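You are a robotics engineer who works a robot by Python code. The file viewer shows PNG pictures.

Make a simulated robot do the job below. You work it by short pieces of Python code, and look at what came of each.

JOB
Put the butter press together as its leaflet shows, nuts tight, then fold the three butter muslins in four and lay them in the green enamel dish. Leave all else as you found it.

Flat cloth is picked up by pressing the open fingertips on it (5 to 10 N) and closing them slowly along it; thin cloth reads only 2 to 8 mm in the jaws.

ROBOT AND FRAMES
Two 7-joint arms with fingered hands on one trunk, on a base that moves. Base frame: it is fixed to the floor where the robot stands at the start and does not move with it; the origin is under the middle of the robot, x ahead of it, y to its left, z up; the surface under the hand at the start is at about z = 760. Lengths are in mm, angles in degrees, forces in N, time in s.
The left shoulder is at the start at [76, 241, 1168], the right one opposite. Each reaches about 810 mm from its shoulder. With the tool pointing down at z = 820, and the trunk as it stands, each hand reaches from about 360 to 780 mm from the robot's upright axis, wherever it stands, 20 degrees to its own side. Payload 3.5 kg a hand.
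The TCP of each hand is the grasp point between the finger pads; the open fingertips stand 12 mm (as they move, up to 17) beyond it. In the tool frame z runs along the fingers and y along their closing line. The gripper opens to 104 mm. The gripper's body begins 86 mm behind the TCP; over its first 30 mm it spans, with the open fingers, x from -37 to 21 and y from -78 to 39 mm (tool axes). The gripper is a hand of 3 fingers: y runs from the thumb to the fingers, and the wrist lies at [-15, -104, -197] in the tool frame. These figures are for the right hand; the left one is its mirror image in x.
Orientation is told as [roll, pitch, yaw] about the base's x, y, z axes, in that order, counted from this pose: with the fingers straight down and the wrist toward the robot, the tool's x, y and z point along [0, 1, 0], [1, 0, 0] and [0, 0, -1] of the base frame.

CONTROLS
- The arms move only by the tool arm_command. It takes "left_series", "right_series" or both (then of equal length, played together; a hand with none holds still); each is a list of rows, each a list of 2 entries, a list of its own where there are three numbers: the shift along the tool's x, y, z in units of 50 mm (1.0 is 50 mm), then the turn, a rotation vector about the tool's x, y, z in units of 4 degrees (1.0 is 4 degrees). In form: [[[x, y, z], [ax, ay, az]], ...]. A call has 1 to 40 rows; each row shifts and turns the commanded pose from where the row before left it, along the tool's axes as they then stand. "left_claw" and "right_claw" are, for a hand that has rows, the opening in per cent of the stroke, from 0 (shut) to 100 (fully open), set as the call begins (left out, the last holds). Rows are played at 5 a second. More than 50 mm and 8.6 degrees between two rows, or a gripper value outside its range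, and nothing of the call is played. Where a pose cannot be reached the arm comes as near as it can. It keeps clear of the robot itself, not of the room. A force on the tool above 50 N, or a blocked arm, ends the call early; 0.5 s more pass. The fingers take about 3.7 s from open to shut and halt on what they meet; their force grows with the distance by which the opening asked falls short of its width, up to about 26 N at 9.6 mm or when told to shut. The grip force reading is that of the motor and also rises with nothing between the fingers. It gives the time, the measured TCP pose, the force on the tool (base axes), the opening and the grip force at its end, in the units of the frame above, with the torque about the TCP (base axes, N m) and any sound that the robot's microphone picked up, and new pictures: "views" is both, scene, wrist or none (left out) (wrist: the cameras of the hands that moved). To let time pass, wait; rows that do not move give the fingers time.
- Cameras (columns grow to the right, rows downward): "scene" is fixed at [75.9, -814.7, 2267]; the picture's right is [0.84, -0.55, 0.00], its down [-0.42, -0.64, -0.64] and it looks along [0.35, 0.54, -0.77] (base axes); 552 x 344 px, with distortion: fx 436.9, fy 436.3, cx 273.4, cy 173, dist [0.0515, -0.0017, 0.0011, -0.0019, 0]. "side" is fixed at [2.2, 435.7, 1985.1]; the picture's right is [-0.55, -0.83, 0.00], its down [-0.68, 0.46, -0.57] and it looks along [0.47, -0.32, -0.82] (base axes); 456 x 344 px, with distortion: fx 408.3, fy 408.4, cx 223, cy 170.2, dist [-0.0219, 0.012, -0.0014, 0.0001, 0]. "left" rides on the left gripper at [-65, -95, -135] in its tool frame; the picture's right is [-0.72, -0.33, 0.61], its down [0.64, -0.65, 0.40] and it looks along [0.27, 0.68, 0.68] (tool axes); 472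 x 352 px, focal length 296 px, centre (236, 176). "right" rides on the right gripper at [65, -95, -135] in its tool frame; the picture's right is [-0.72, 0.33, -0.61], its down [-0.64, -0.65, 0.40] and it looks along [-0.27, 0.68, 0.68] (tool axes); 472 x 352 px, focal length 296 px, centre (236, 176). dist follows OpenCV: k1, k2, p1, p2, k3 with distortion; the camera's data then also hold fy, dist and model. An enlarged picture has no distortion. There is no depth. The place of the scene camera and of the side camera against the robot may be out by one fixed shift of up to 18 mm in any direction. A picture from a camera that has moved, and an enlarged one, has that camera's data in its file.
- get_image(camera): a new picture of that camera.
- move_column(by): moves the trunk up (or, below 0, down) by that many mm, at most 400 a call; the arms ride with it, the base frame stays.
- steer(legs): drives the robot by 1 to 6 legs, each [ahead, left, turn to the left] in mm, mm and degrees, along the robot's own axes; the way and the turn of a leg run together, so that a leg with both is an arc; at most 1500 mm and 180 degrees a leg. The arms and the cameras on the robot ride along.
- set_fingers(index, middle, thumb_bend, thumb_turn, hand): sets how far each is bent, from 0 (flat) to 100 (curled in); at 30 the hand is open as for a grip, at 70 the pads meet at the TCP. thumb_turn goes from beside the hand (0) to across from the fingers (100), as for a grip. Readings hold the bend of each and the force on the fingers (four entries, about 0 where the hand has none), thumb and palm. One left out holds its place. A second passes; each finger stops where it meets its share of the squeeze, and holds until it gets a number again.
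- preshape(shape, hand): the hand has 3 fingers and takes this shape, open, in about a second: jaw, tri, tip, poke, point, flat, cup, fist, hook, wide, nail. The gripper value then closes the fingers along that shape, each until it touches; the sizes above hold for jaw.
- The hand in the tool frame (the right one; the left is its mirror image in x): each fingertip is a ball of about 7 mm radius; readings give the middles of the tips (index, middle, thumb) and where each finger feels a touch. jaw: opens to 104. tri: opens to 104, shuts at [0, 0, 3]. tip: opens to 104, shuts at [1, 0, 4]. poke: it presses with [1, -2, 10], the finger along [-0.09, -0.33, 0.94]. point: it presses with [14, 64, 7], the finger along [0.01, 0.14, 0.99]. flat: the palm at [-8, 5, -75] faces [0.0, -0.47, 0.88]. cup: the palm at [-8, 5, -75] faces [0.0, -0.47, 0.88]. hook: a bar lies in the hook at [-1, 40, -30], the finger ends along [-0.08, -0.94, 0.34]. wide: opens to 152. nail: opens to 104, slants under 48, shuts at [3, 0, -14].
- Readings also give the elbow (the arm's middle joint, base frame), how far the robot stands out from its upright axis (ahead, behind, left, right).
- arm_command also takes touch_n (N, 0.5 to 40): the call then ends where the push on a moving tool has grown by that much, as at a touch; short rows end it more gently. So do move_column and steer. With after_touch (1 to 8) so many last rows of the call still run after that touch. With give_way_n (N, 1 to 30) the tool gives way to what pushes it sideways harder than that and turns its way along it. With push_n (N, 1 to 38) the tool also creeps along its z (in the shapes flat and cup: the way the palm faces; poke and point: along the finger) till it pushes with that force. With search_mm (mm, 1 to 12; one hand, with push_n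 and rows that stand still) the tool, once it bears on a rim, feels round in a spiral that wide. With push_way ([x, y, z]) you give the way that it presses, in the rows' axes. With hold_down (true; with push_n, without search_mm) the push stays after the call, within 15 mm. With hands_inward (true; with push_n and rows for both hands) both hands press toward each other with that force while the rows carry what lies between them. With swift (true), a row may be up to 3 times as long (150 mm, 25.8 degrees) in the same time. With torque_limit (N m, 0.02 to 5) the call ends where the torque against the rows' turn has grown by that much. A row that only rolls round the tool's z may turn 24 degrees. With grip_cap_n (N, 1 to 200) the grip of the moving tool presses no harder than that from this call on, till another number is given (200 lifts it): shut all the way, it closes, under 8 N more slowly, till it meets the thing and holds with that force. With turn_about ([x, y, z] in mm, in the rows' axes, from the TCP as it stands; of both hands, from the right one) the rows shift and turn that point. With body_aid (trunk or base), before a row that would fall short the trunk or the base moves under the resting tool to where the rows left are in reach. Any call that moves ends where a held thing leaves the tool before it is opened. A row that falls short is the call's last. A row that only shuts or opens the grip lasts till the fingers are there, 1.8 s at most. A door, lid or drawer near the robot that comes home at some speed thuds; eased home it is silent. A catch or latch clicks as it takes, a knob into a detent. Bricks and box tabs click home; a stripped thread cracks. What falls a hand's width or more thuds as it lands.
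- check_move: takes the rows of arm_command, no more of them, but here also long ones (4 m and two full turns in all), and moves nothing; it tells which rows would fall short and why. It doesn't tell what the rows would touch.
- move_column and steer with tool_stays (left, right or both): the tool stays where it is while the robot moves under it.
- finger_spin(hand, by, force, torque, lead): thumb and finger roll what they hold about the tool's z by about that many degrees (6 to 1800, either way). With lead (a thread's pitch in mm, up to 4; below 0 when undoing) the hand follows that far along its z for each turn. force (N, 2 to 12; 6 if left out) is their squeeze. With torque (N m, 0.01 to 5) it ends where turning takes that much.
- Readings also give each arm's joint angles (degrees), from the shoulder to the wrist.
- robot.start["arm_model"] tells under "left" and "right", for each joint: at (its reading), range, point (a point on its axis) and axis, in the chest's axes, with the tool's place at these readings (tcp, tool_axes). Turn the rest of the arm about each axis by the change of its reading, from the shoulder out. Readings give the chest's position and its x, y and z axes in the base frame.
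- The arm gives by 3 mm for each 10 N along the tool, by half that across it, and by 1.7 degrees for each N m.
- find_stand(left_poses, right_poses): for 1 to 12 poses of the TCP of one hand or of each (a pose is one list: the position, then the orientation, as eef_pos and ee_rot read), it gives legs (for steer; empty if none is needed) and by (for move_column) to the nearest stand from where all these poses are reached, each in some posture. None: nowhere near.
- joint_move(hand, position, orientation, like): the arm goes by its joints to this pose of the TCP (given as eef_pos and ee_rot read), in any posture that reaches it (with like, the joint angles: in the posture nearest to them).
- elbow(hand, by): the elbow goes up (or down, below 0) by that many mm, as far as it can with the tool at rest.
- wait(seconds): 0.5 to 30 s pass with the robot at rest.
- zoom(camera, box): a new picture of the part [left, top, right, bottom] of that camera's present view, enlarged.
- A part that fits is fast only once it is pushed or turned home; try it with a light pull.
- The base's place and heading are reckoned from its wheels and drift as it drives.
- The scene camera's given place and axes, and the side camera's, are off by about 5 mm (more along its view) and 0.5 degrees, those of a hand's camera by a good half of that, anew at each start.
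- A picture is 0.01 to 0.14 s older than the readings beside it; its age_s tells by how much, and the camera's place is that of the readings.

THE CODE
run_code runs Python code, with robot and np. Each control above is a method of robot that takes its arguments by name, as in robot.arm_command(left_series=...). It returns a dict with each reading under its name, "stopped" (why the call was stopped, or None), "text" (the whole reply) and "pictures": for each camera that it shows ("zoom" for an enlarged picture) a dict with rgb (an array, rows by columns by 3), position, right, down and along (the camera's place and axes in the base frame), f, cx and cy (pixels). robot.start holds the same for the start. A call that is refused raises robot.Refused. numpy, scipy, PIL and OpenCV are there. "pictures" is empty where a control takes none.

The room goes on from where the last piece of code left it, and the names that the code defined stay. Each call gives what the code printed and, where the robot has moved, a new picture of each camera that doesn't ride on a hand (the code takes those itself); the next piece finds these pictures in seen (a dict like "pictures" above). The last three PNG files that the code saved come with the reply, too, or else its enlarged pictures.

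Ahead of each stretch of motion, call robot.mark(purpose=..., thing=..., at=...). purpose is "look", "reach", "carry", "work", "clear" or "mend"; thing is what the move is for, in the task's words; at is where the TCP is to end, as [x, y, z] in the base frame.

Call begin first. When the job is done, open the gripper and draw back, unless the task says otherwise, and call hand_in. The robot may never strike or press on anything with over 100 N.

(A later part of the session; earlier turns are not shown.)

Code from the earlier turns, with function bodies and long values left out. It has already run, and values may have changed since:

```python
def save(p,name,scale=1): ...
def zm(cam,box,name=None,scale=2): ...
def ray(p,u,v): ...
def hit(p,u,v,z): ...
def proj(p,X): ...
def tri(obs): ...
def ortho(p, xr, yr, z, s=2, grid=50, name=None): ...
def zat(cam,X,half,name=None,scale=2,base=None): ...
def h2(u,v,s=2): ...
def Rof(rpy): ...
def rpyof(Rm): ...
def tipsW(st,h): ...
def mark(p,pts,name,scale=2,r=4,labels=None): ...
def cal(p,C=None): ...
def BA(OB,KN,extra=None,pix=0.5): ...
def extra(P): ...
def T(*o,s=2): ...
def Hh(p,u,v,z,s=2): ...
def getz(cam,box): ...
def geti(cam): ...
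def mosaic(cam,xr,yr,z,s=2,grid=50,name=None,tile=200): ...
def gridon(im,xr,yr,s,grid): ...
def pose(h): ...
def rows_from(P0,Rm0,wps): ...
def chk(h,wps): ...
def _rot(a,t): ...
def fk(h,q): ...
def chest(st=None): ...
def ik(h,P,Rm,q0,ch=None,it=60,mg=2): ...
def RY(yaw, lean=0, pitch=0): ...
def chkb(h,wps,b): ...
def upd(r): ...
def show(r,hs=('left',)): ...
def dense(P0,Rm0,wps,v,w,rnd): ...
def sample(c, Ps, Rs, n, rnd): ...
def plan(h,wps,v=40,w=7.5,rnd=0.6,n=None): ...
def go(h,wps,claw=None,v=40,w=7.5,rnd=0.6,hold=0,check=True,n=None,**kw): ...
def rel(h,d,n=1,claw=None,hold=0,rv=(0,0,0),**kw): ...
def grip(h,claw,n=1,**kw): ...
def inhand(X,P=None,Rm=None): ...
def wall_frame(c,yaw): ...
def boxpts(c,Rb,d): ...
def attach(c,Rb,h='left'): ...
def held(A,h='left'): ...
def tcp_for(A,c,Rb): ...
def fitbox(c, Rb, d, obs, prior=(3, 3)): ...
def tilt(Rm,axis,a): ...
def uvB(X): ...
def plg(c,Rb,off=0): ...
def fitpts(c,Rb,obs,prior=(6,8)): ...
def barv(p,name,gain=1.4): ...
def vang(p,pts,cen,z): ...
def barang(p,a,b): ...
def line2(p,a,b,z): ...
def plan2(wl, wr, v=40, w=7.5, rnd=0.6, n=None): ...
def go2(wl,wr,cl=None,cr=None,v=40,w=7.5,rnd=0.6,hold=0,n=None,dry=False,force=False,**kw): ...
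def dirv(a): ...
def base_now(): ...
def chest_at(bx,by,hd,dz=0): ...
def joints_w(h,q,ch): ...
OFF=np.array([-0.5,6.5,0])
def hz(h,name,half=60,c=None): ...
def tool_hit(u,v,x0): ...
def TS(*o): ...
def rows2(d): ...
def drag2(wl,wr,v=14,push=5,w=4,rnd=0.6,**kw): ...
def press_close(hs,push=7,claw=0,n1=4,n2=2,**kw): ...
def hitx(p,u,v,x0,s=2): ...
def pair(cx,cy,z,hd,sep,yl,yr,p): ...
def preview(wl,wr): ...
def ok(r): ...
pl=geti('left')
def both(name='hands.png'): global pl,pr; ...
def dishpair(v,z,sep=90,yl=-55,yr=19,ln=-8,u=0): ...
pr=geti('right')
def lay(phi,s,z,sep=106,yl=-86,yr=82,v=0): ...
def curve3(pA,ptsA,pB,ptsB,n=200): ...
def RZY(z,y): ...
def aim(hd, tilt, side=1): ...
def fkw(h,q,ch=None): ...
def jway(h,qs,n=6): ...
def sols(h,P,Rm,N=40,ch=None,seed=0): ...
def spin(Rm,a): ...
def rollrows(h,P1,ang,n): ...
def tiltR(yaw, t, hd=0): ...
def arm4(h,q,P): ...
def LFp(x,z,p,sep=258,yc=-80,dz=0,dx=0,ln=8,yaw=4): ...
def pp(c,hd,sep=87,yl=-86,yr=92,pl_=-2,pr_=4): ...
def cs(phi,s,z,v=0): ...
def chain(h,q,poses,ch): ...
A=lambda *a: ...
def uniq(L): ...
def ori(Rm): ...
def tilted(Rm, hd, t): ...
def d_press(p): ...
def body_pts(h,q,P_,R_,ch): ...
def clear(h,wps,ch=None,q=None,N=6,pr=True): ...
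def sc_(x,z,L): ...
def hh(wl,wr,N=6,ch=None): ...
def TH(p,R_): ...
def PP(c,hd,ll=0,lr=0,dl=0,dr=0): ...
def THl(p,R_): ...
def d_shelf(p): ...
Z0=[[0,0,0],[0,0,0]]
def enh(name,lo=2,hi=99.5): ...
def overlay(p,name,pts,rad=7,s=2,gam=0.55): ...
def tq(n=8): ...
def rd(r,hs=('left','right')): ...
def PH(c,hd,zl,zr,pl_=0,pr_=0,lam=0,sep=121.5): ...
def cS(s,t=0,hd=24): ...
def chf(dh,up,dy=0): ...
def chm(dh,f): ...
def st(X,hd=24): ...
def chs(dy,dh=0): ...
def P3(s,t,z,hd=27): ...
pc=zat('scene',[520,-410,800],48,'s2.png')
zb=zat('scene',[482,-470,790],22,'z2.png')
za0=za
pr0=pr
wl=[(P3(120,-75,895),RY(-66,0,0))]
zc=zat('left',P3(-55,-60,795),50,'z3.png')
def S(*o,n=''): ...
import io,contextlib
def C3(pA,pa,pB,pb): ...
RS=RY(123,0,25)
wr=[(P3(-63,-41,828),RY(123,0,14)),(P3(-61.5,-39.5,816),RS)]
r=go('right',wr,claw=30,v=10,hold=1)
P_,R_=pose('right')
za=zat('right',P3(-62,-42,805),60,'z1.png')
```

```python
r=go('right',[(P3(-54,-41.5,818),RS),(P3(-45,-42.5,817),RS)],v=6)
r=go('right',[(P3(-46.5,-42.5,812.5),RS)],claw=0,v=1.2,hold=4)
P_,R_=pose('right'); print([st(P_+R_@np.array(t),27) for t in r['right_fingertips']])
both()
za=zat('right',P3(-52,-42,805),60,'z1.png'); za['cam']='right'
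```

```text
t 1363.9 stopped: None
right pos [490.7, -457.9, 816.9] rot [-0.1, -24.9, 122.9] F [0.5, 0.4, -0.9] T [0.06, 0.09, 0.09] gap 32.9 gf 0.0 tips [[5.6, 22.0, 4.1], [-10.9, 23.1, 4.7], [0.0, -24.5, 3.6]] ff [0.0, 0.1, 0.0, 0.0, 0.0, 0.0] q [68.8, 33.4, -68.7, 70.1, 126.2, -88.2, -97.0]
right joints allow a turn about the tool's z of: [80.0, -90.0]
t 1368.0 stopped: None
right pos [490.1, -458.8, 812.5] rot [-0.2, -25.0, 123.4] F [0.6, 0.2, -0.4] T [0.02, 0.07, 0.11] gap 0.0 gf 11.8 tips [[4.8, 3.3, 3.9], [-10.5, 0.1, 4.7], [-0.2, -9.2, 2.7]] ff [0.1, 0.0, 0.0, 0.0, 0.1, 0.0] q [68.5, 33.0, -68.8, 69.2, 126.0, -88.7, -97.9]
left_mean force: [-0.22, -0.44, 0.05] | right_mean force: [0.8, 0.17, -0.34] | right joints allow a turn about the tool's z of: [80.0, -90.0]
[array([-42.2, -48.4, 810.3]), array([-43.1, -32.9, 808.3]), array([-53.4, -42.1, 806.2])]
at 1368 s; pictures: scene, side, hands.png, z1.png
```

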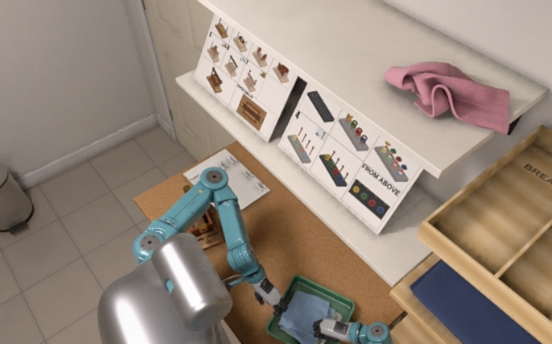

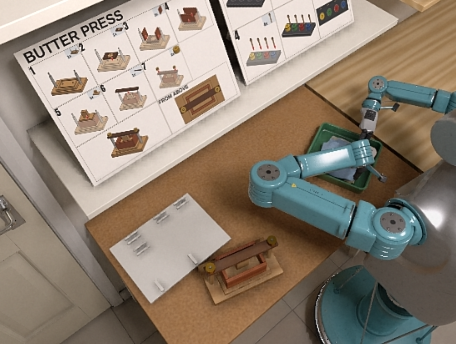

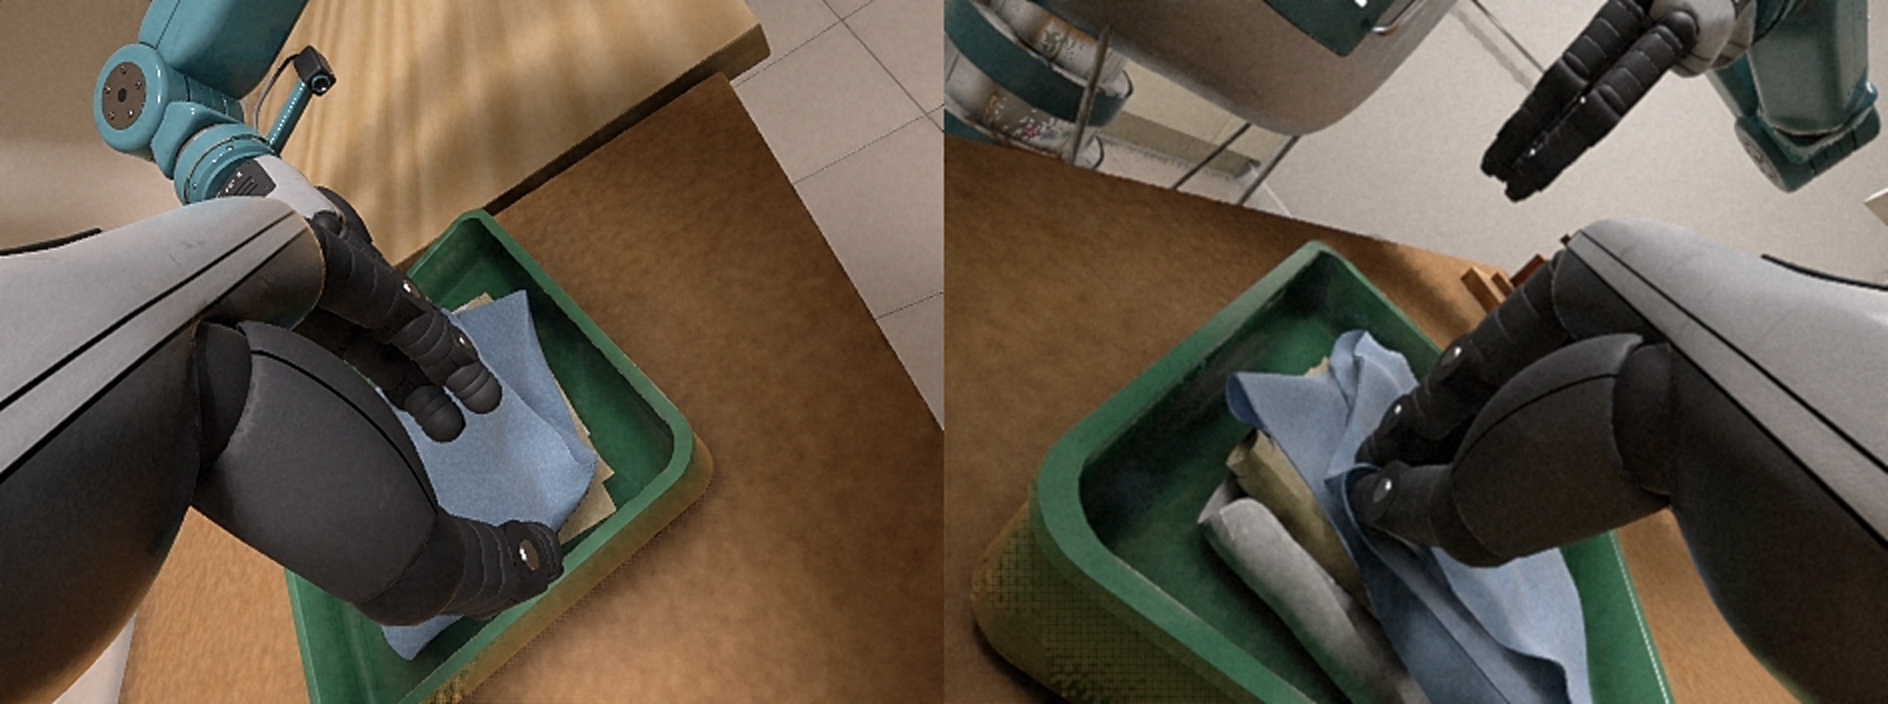

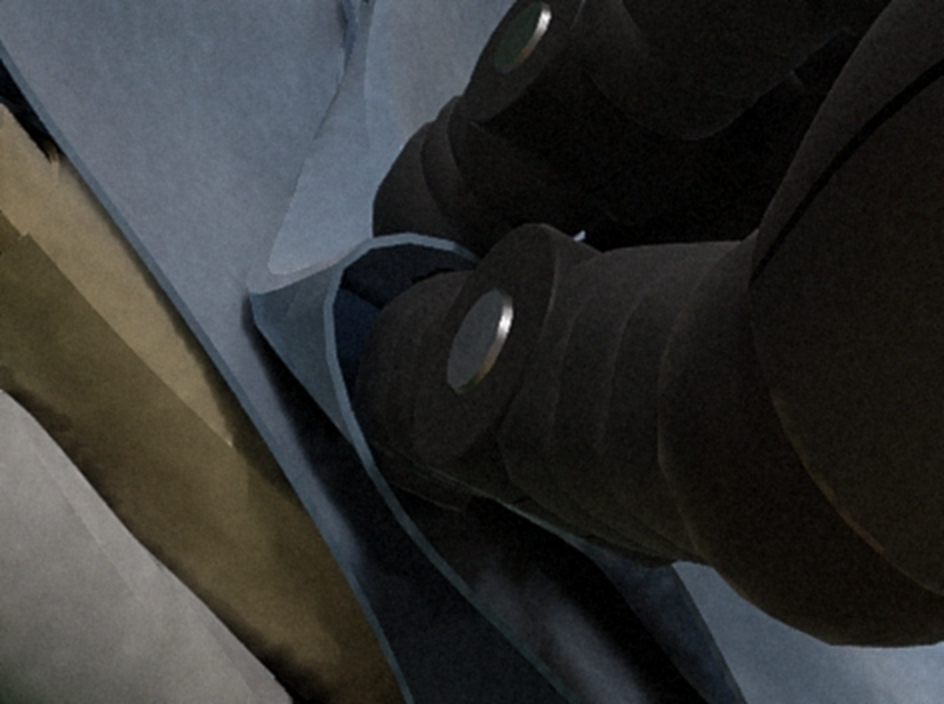

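```python
robot.mark(purpose='work',thing='blue butter muslin',at=list(P3(-36,-80,818)))
r=go('right',[(P3(-46,-50,820),RY(120,0,25)),(P3(-43,-68,822),RY(111,0,25))],v=7,hold=1)
both()
pc=zat('scene',[510,-410,800],48,'s2.png'); pc['cam']='scene'
ps=zat('side',[510,-410,800],45,'s1.png'); ps['cam']='side'
```

```text
t 1370.1 stopped: None
right pos [466.3, -467.2, 821.9] rot [0.2, -25.0, 110.6] F [0.5, -0.2, -0.1] T [0.02, 0.02, 0.08] gap 0.0 gf 11.9 tips [[4.8, 3.3, 3.9], [-10.5, 0.1, 4.7], [-0.2, -9.2, 2.7]] ff [0.0, 0.0, 0.0, 0.0, 0.1, 0.0] q [62.3, 45.2, -65.4, 88.0, 126.3, -74.0, -87.5]
right joints allow a turn about the tool's z of: [60.0, -110.0]
at 1370 s; pictures: scene, side, hands.png, s2.png, s1.png
```

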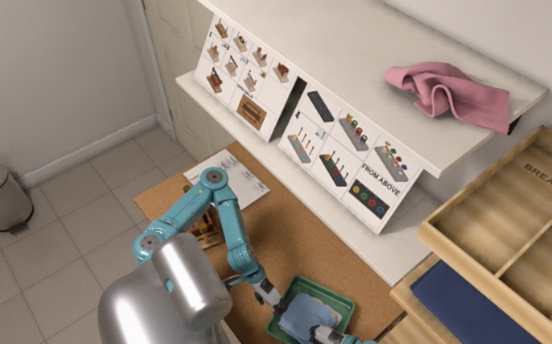

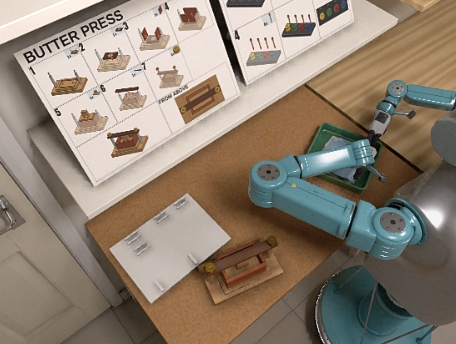

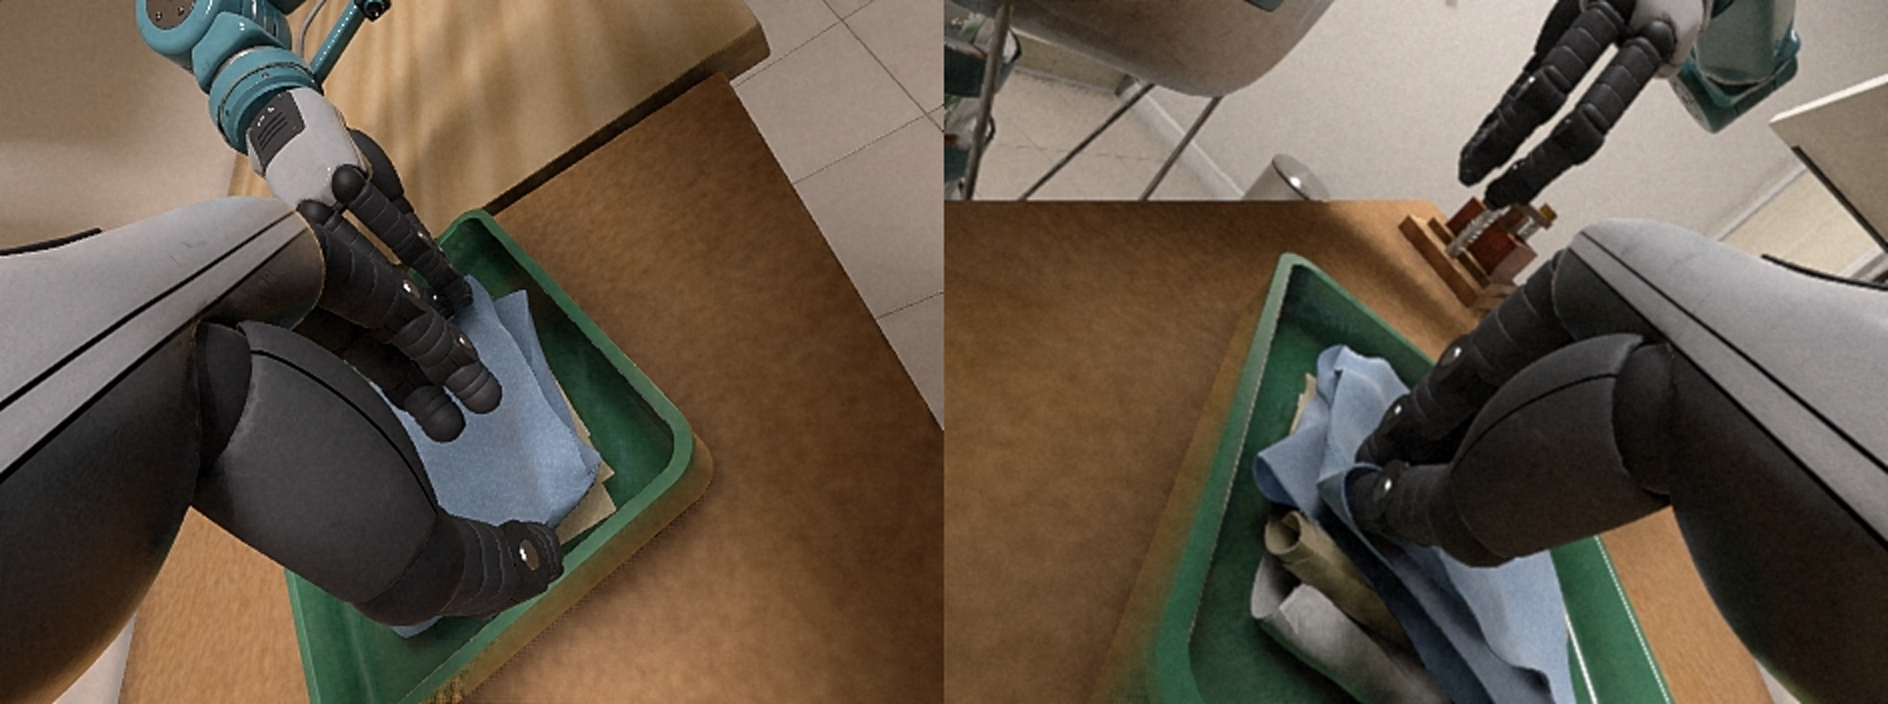

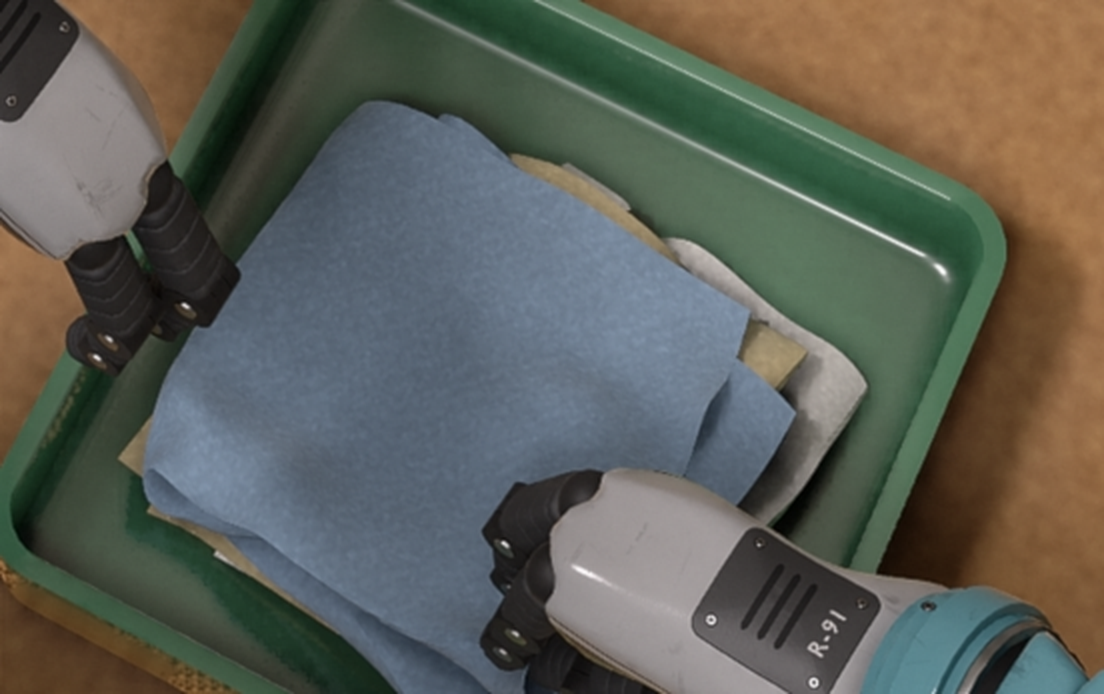

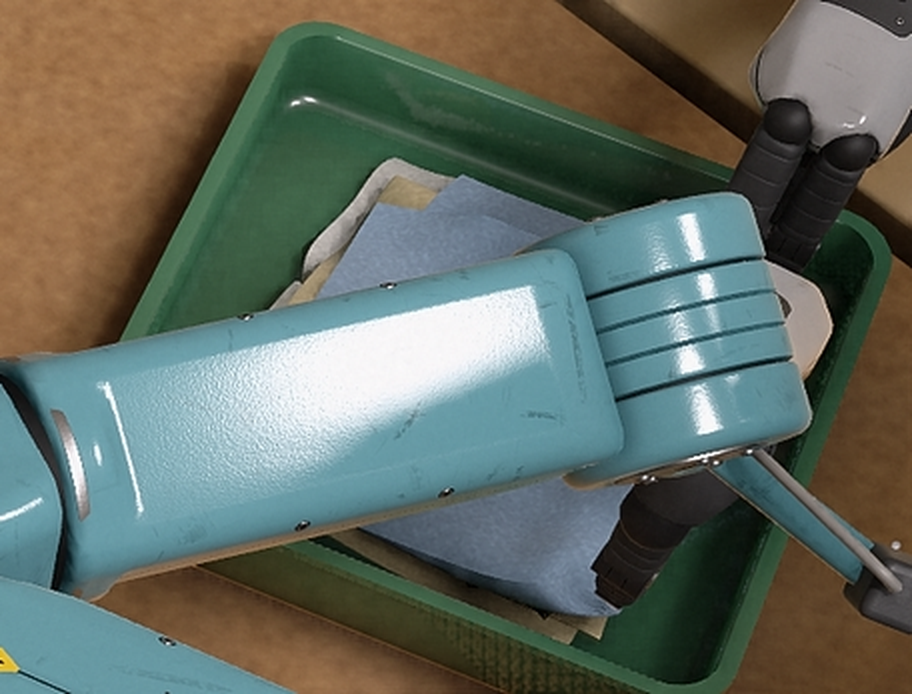

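```python
S((pc,750,312),(ps,378,203),n='TR'); S((pc,796,413),(ps,463,175),n='BR')
S((pl,526,290),(pr,1256-944,455),n='tubeL'); S((pl,472,277),(pr,1343-944,478),n='tubeR')
S((pl,601,462),(pr,1335-944,346),(pc,146,478),n='near nose')
print('far nose',st(Hh(pc,366,103,790)+OFF,27),'B far nose',st(Hh(pc,443,114,785)+OFF,27))
```

```text
TR st [-53.5  61.6 786.7] res [0.2 0.2]
BR st [-78.3  38.7 790.4] res [0. 0.]
tubeL st [-32.4 -98.7 791.9] res [1.1 1.1]
tubeR st [-48.9 -81.4 814. ] res [1.5 1.5]
near nose st [ 79.  -73.5 786.1] res [3.7 1.7 2.1]
far nose [ 76.4  61.9 790. ] B far nose [ 55.   72.6 785. ]
at 1370 s; pictures: none, as the robot has not moved
```

```python
RF=RY(106,14,25)
clear('right',[(P3(-36,-77,817),RF),(P3(-56,-79,822),RF),(P3(-70,-70,870),RY(106,6,15))])
r=go('right',[(P3(-36,-77,817),RF)],v=5,w=4)
robot.mark(purpose='clear',thing='blue butter muslin',at=list(P3(-70,-70,870)))
r=robot.arm_command(right_series=[Z0]*4,right_claw=28); upd(r); rd(r,('right',))
both('h0.png')
r=go('right',[(P3(-54,-80,820),RF),(P3(-66,-80,842),RY(106,10,22)),(P3(-80,-70,875),RY(108,4,14))],v=12,hold=1)
both()
pc=zat('scene',[510,-410,800],48,'s2.png'); pc['cam']='scene'
ps=zat('side',[510,-410,800],45,'s1.png'); ps['cam']='side'
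```

```text
right {'err': (0.0, [477.0, -492.0, 870.0]), 'shelf': (131, 'wrist', [477.0, -492.0, 870.0]), 'press': (450, 'finger', [455.0, -465.0, 817.0]), 'low': (64, 'knuckle', [455.0, -465.0, 817.0])} [ 68.  54. -64. 102. 119. -68. -76.]
t 1371.9 stopped: None
right pos [455.5, -465.0, 816.9] rot [-15.1, -24.4, 112.7] F [0.8, -0.4, -0.7] T [0.1, 0.07, 0.1] gap 0.0 gf 11.6 tips [[4.8, 3.3, 3.9], [-9.4, -0.1, 4.6], [-0.2, -9.2, 2.7]] ff [0.0, 0.2, 0.1, 0.1, 0.1, 0.0] q [53.3, 53.3, -60.8, 101.3, 123.7, -59.9, -95.9]
right joints allow a turn about the tool's z of: [50.0, -140.0]
right [455.7, -465.2, 817.1] [-15.1, -24.4, 112.7] [0.9, -0.4, -0.6] [0.09, 0.07, 0.11] 29.2 0.0 [[6.6, 21.2, 4.1], [-10.8, 21.2, 3.6], [0.0, -22.3, 2.9]] None
t 1375.9 stopped: None
right pos [481.3, -501.4, 875.4] rot [-4.7, -13.8, 108.8] F [0.2, -0.2, 0.3] T [-0.01, -0.01, 0.02] gap 29.2 gf 0.0 tips [[6.6, 21.2, 4.1], [-10.3, 22.3, 3.9], [0.0, -22.3, 2.9]] ff [0.0, 0.0, 0.1, 0.0, 0.0, 0.0] q [69.3, 52.7, -63.5, 99.2, 119.0, -72.7, -76.7]
right joints allow a turn about the tool's z of: [200.0, -130.0]
at 1376 s; pictures: scene, side, hands.png, s2.png, s1.png
```

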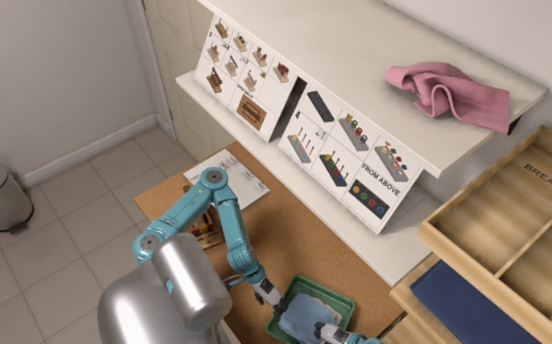

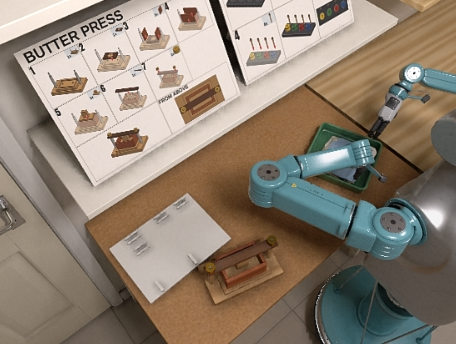

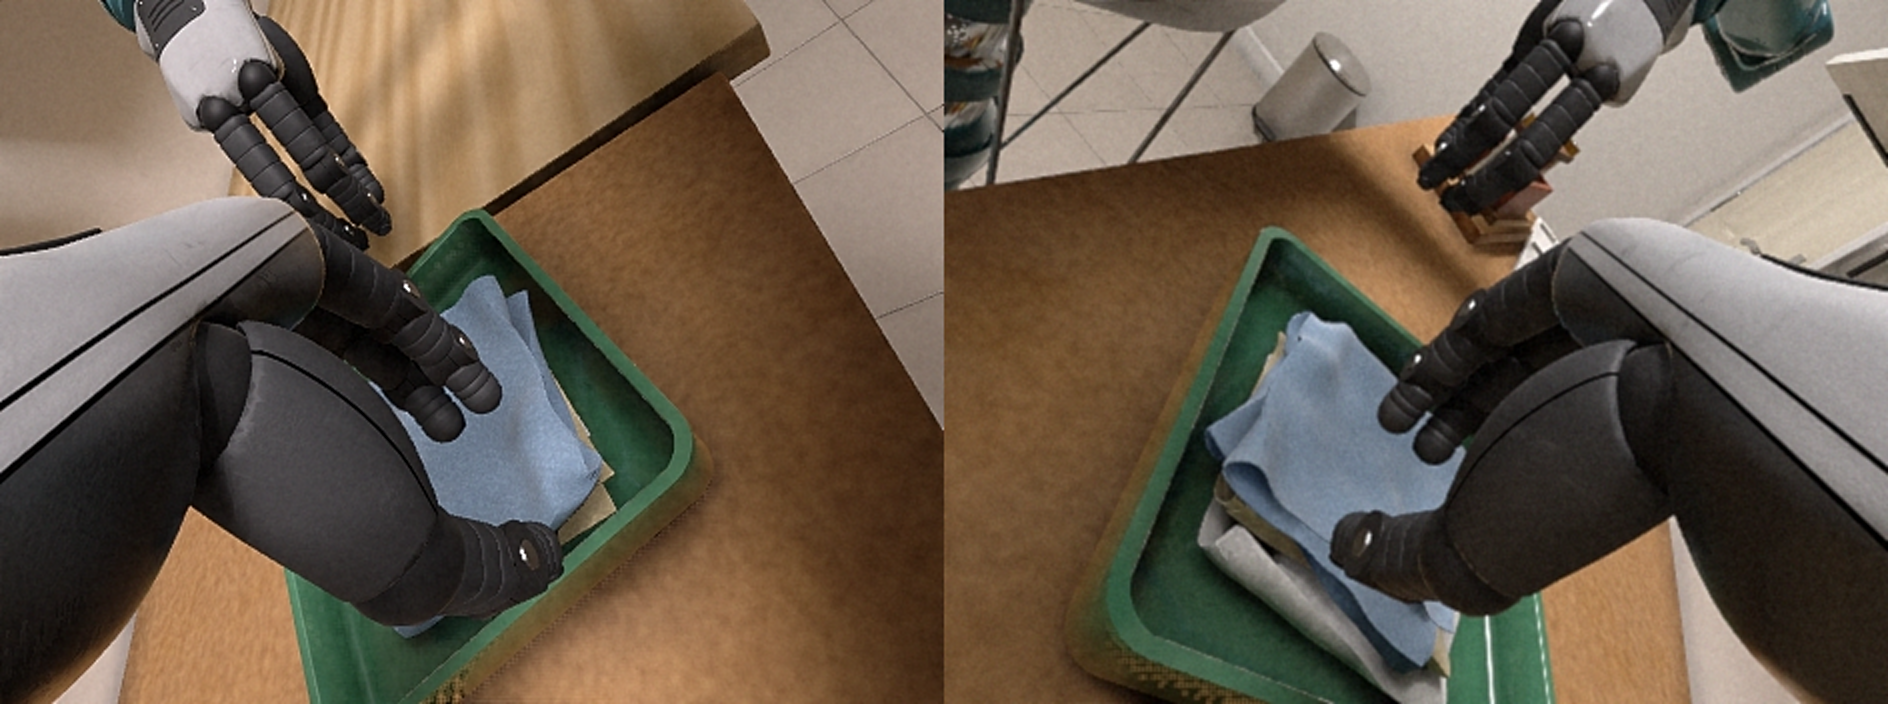

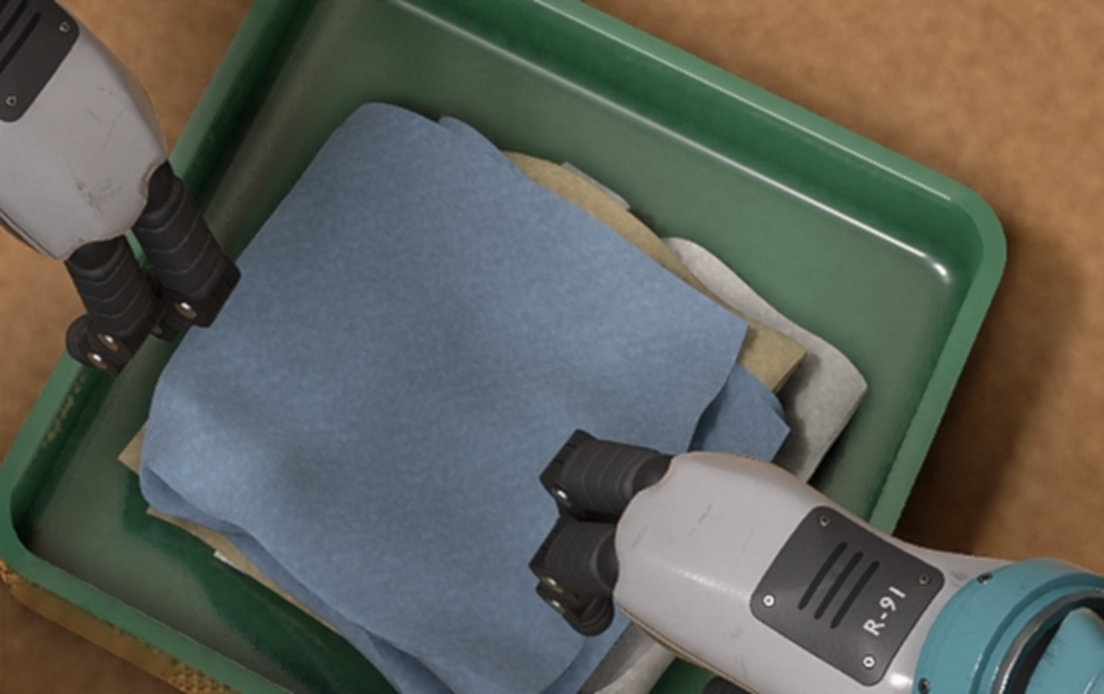

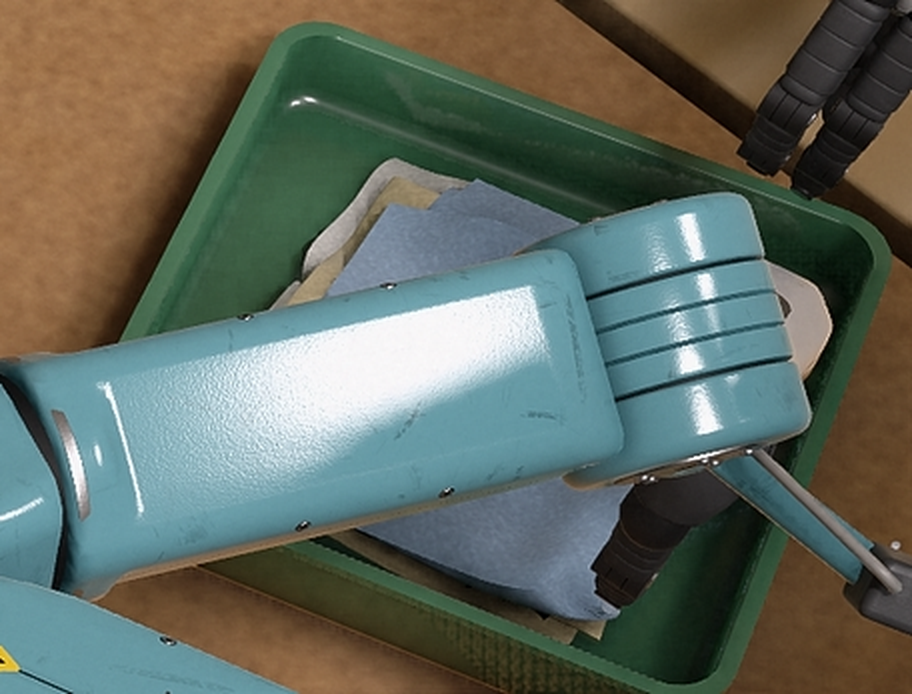

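```python
S((pc,748,325),(ps,390,203),n='TR'); S((pc,791,430),(ps,476,180),n='BR')
S((pl,526,290),(pr,1205-944,432),n='tubeL'); S((pl,494,276),(pr,1224-944,463),n='tubeR')
za=zat('right',P3(-65,35,788),60,'z1.png'); za['cam']='right'
zb=zat('scene',P3(-62,35,788),18,'z2.png'); zb['cam']='scene'
zc=zat('side',P3(-62,35,788),14,'z3.png'); zc['cam']='side'
```

```text
TR st [-54.8  57.5 787.6] res [0.4 0.4]
BR st [-79.1  33.7 789.6] res [0.1 0.1]
tubeL st [-34.2 -98.7 790. ] res [0.8 0.8]
tubeR st [-50.7 -90.5 800.7] res [0.7 0.7]
at 1376 s; pictures: z1.png, z2.png, z3.png
```

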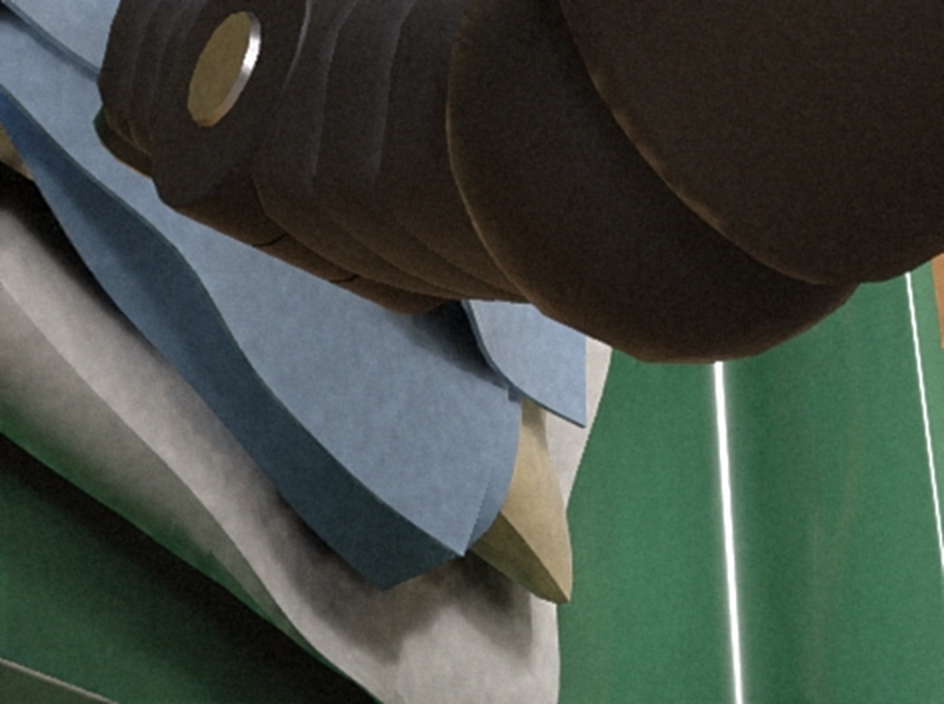

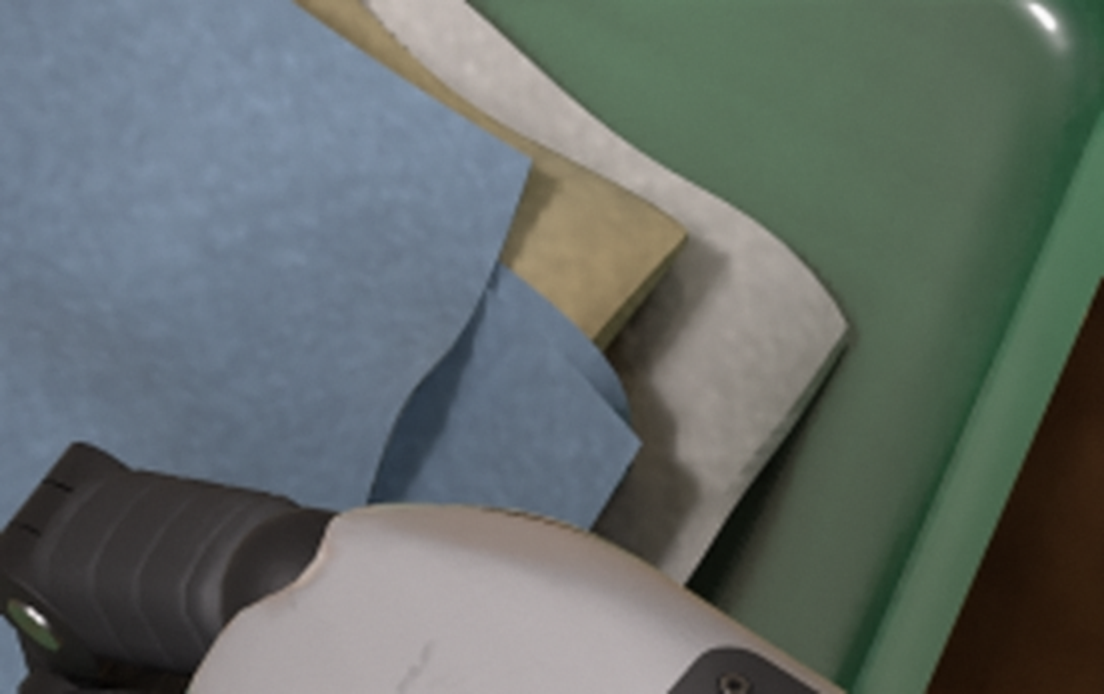

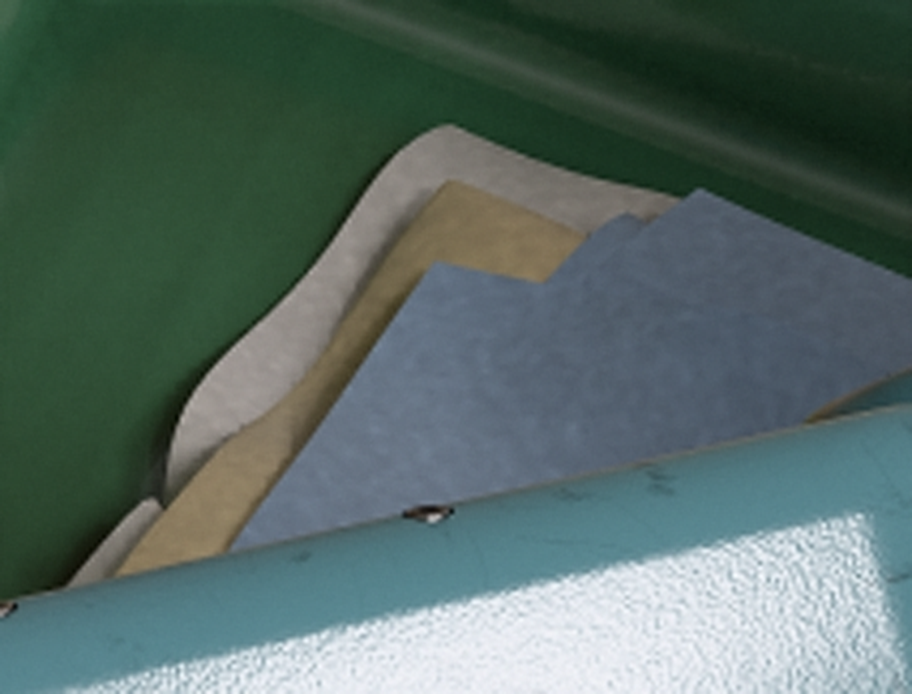

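```python
za0=za; pr0=pr; zb0=zb; pc0=pc
robot.mark(purpose='reach',thing='blue butter muslin',at=list(P3(-42,28,800)))
RS=RY(114,0,22)
wr=[(P3(-68,-5,845),RY(112,2,18)),(P3(-62,27,818),RS)]
clear('right',wr+[(P3(-42,28,800),RS),(P3(-56,17,806),RS)])
r=go('right',wr,v=20,hold=1)
P_,R_=pose('right'); print([st(P_+R_@np.array(t),27) for t in r['right_fingertips']])
both()
za=zat('right',P3(-55,28,795),60,'z1.png'); za['cam']='right'
zb=zat('scene',P3(-55,25,788),18,'z2.png'); zb['cam']='scene'
```

```text
right {'err': (0.0, [548.0, -440.0, 806.0]), 'shelf': (120, 'wrist', [490.0, -495.0, 870.0]), 'press': (421, 'finger', [552.0, -423.0, 800.0]), 'low': (48, 'knuckle', [552.0, -423.0, 800.0])} [ 71.  25. -67.  56. 122. -85. -96.]
t 1378.3 stopped: None
right pos [558.7, -440.1, 817.6] rot [0.2, -22.0, 114.0] F [0.4, -0.1, -0.1] T [0.03, 0.03, 0.06] gap 29.2 gf 0.0 tips [[6.6, 21.2, 4.1], [-10.3, 22.3, 3.9], [0.0, -22.3, 2.9]] ff [0.1, 0.0, 0.0, 0.1, 0.0, 0.0] q [73.2, 23.9, -66.9, 52.9, 122.5, -87.2, -96.1]
right joints allow a turn about the tool's z of: [70.0, -30.0]
[array([-39.3,  21. , 821.8]), array([-39.2,  37.9, 822.3]), array([-80.3,  25.5, 806.6])]
at 1378 s; pictures: scene, side, hands.png, z1.png, z2.png
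```

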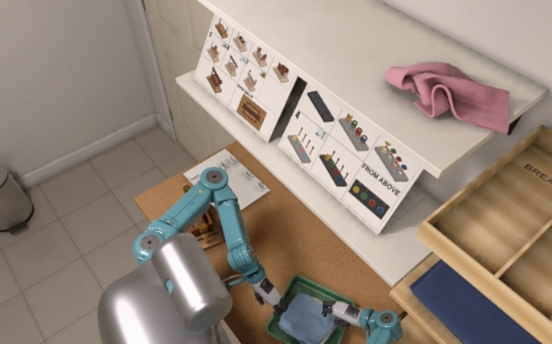

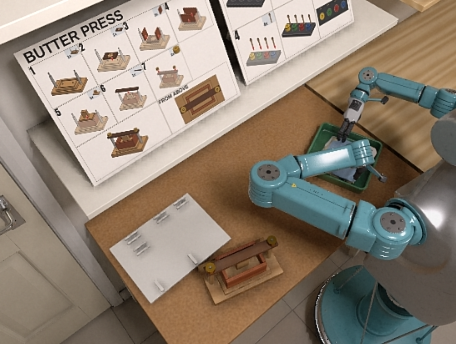

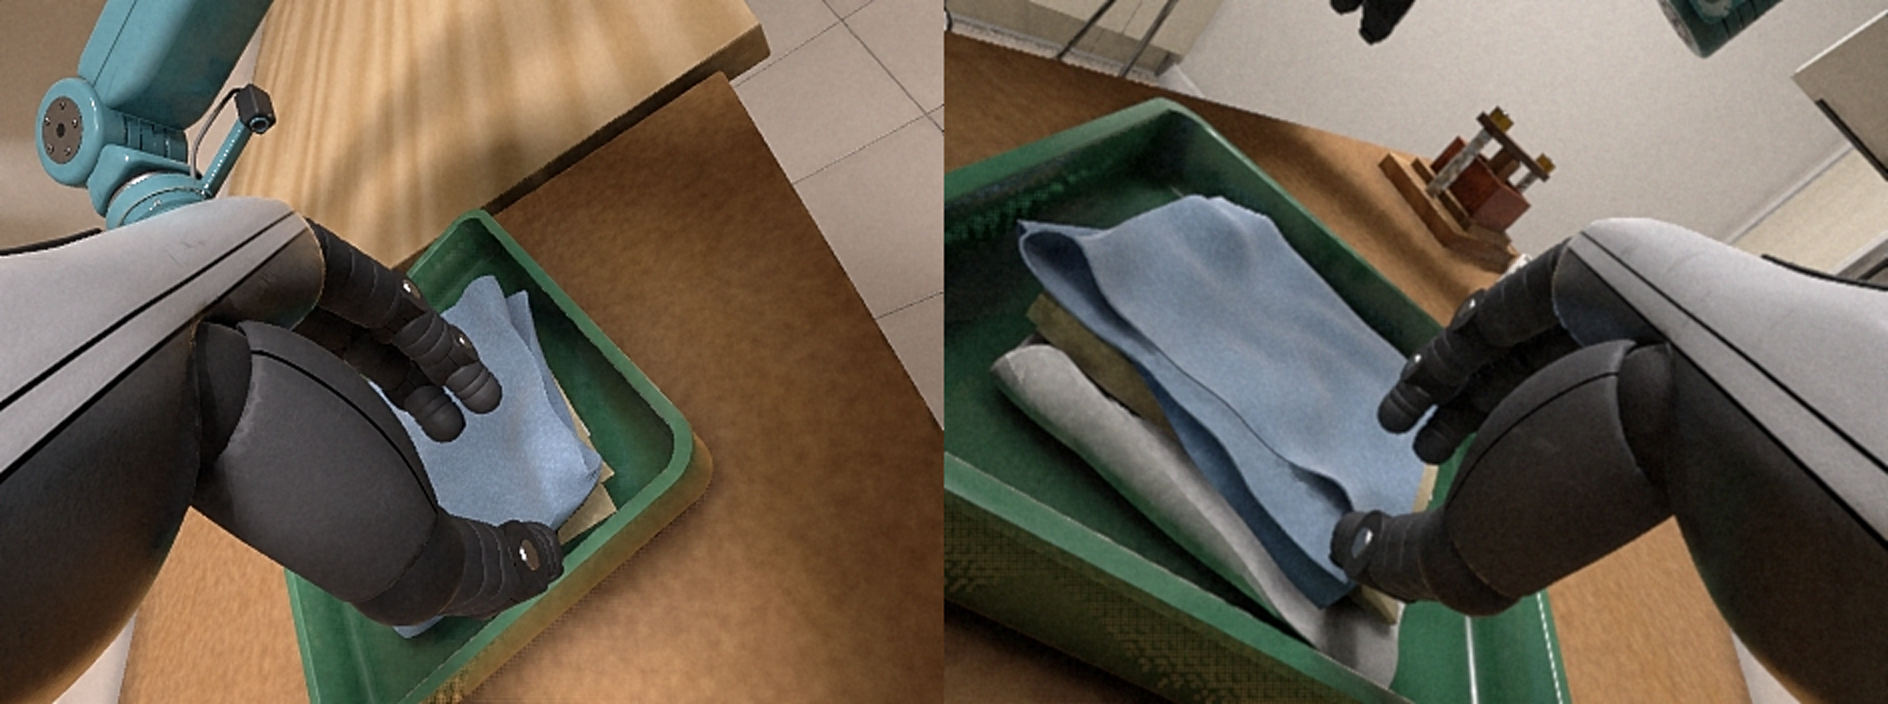

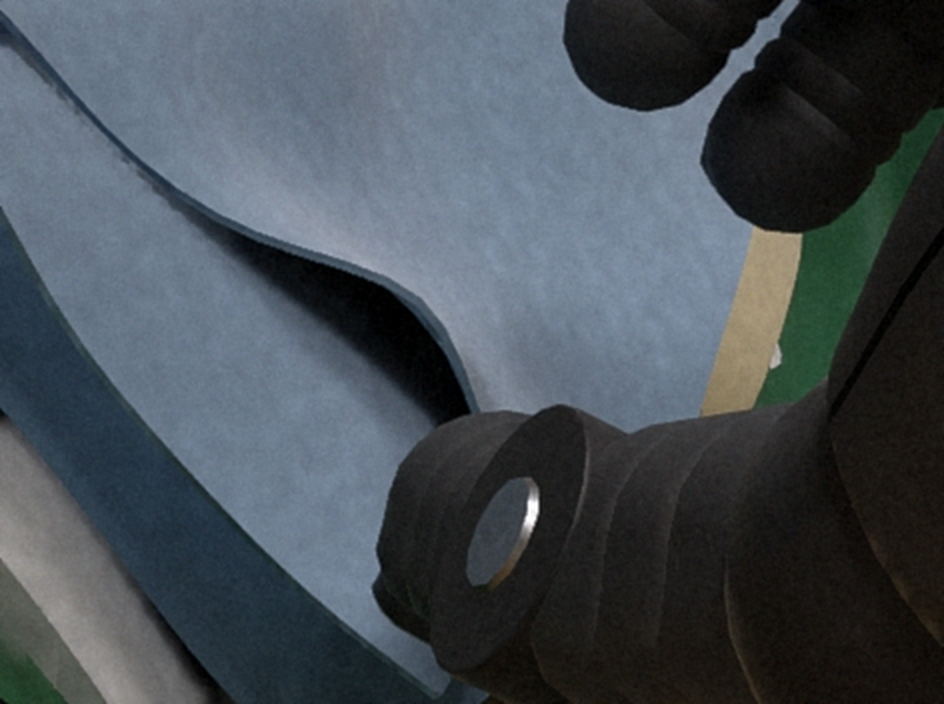

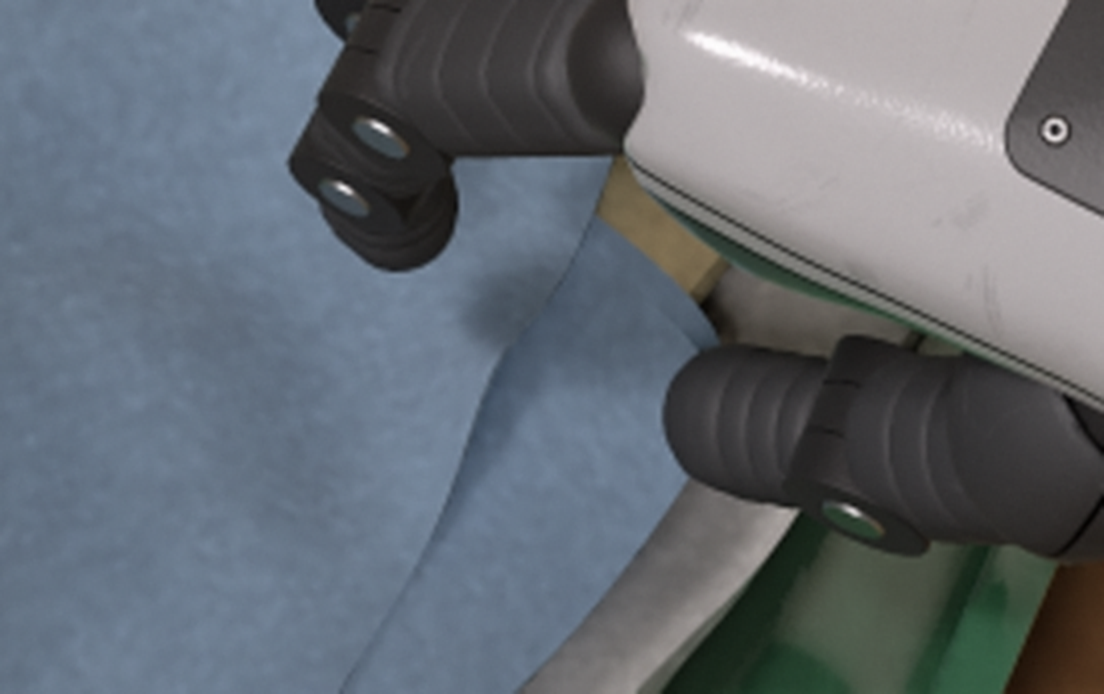

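```python
print('T lip'); C3(za,[(130,157),(220,220),(300,252),(385,283),(420,310),(452,360),(475,410)],zb,[(612,165),(597,215),(560,285),(505,352),(478,415),(445,505),(400,595),(345,690),(300,780)])
print('B hem'); C3(za,[(50,300),(150,450),(260,570)],zb,[(760,395),(688,480),(600,600),(520,690),(440,800)])
```

```text
T lip
(130, 157)  st [-56.1  -3.9 794.7] 0.0
(220, 220)  st [-56.2   4.8 794.7] 0.0
(300, 252)  st [-55.5  11.6 796.1] 0.1
(385, 283)  st [-55.2  18.5 798.1] 0.0
(420, 310)  st [-55.   22.4 797.8] 0.1
(452, 360)  st [-55.7  27.2 796.1] 0.1
(475, 410)  st [-56.3  31.9 793.9] 0.1
B hem
(50, 300)  st [-72.9  -5.2 794.1] 0.0
(150, 450)  st [-75.3   7.4 789.8] 0.0
(260, 570)  st [-77.   19.7 787.7] 0.0
at 1378 s; pictures: none, as the robot has not moved
```

```python
RS=RY(115,0,16)
r=go('right',[(P3(-51,22,806),RY(115,0,18)),(P3(-47,20.5,800.5),RS)],v=7)
r=go('right',[(P3(-37,20.5,800.5),RS)],v=4)
P_,R_=pose('right'); print([st(P_+R_@np.array(t),27) for t in r['right_fingertips']])
both()
za=zat('right',P3(-50,22,795),60,'z1.png'); za['cam']='right'
```

```text
t 1380.0 stopped: None
right pos [547.4, -431.2, 800.5] rot [0.2, -16.0, 114.9] F [0.1, 0.5, 0.2] T [-0.07, -0.02, 0.05] gap 29.2 gf 0.1 tips [[6.6, 21.2, 4.1], [-10.3, 22.3, 3.9], [0.0, -22.3, 2.9]] ff [0.0, 0.0, 0.0, 0.0, 0.0, 0.1] q [72.4, 25.3, -69.4, 60.8, 117.4, -82.2, -91.7]
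right joints allow a turn about the tool's z of: [240.0, -80.0]
t 1381.4 stopped: None
right pos [542.8, -421.0, 800.8] rot [-0.3, -16.2, 115.1] F [1.0, 1.1, -0.2] T [-0.12, 0.09, 0.17] gap 29.2 gf 0.0 tips [[6.6, 21.2, 4.1], [-10.3, 22.3, 3.9], [-0.3, -22.7, 3.9]] ff [0.0, 0.1, 0.0, 0.1, 0.0, 0.0] q [71.8, 25.2, -69.2, 63.0, 117.0, -80.7, -90.5]
right joints allow a turn about the tool's z of: [240.0, -90.0]
[array([-14.8,  15.1, 802.7]), array([-14.4,  32.1, 803.3]), array([-57.2,  20.6, 790.7])]
at 1381 s; pictures: scene, side, hands.png, z1.png
```

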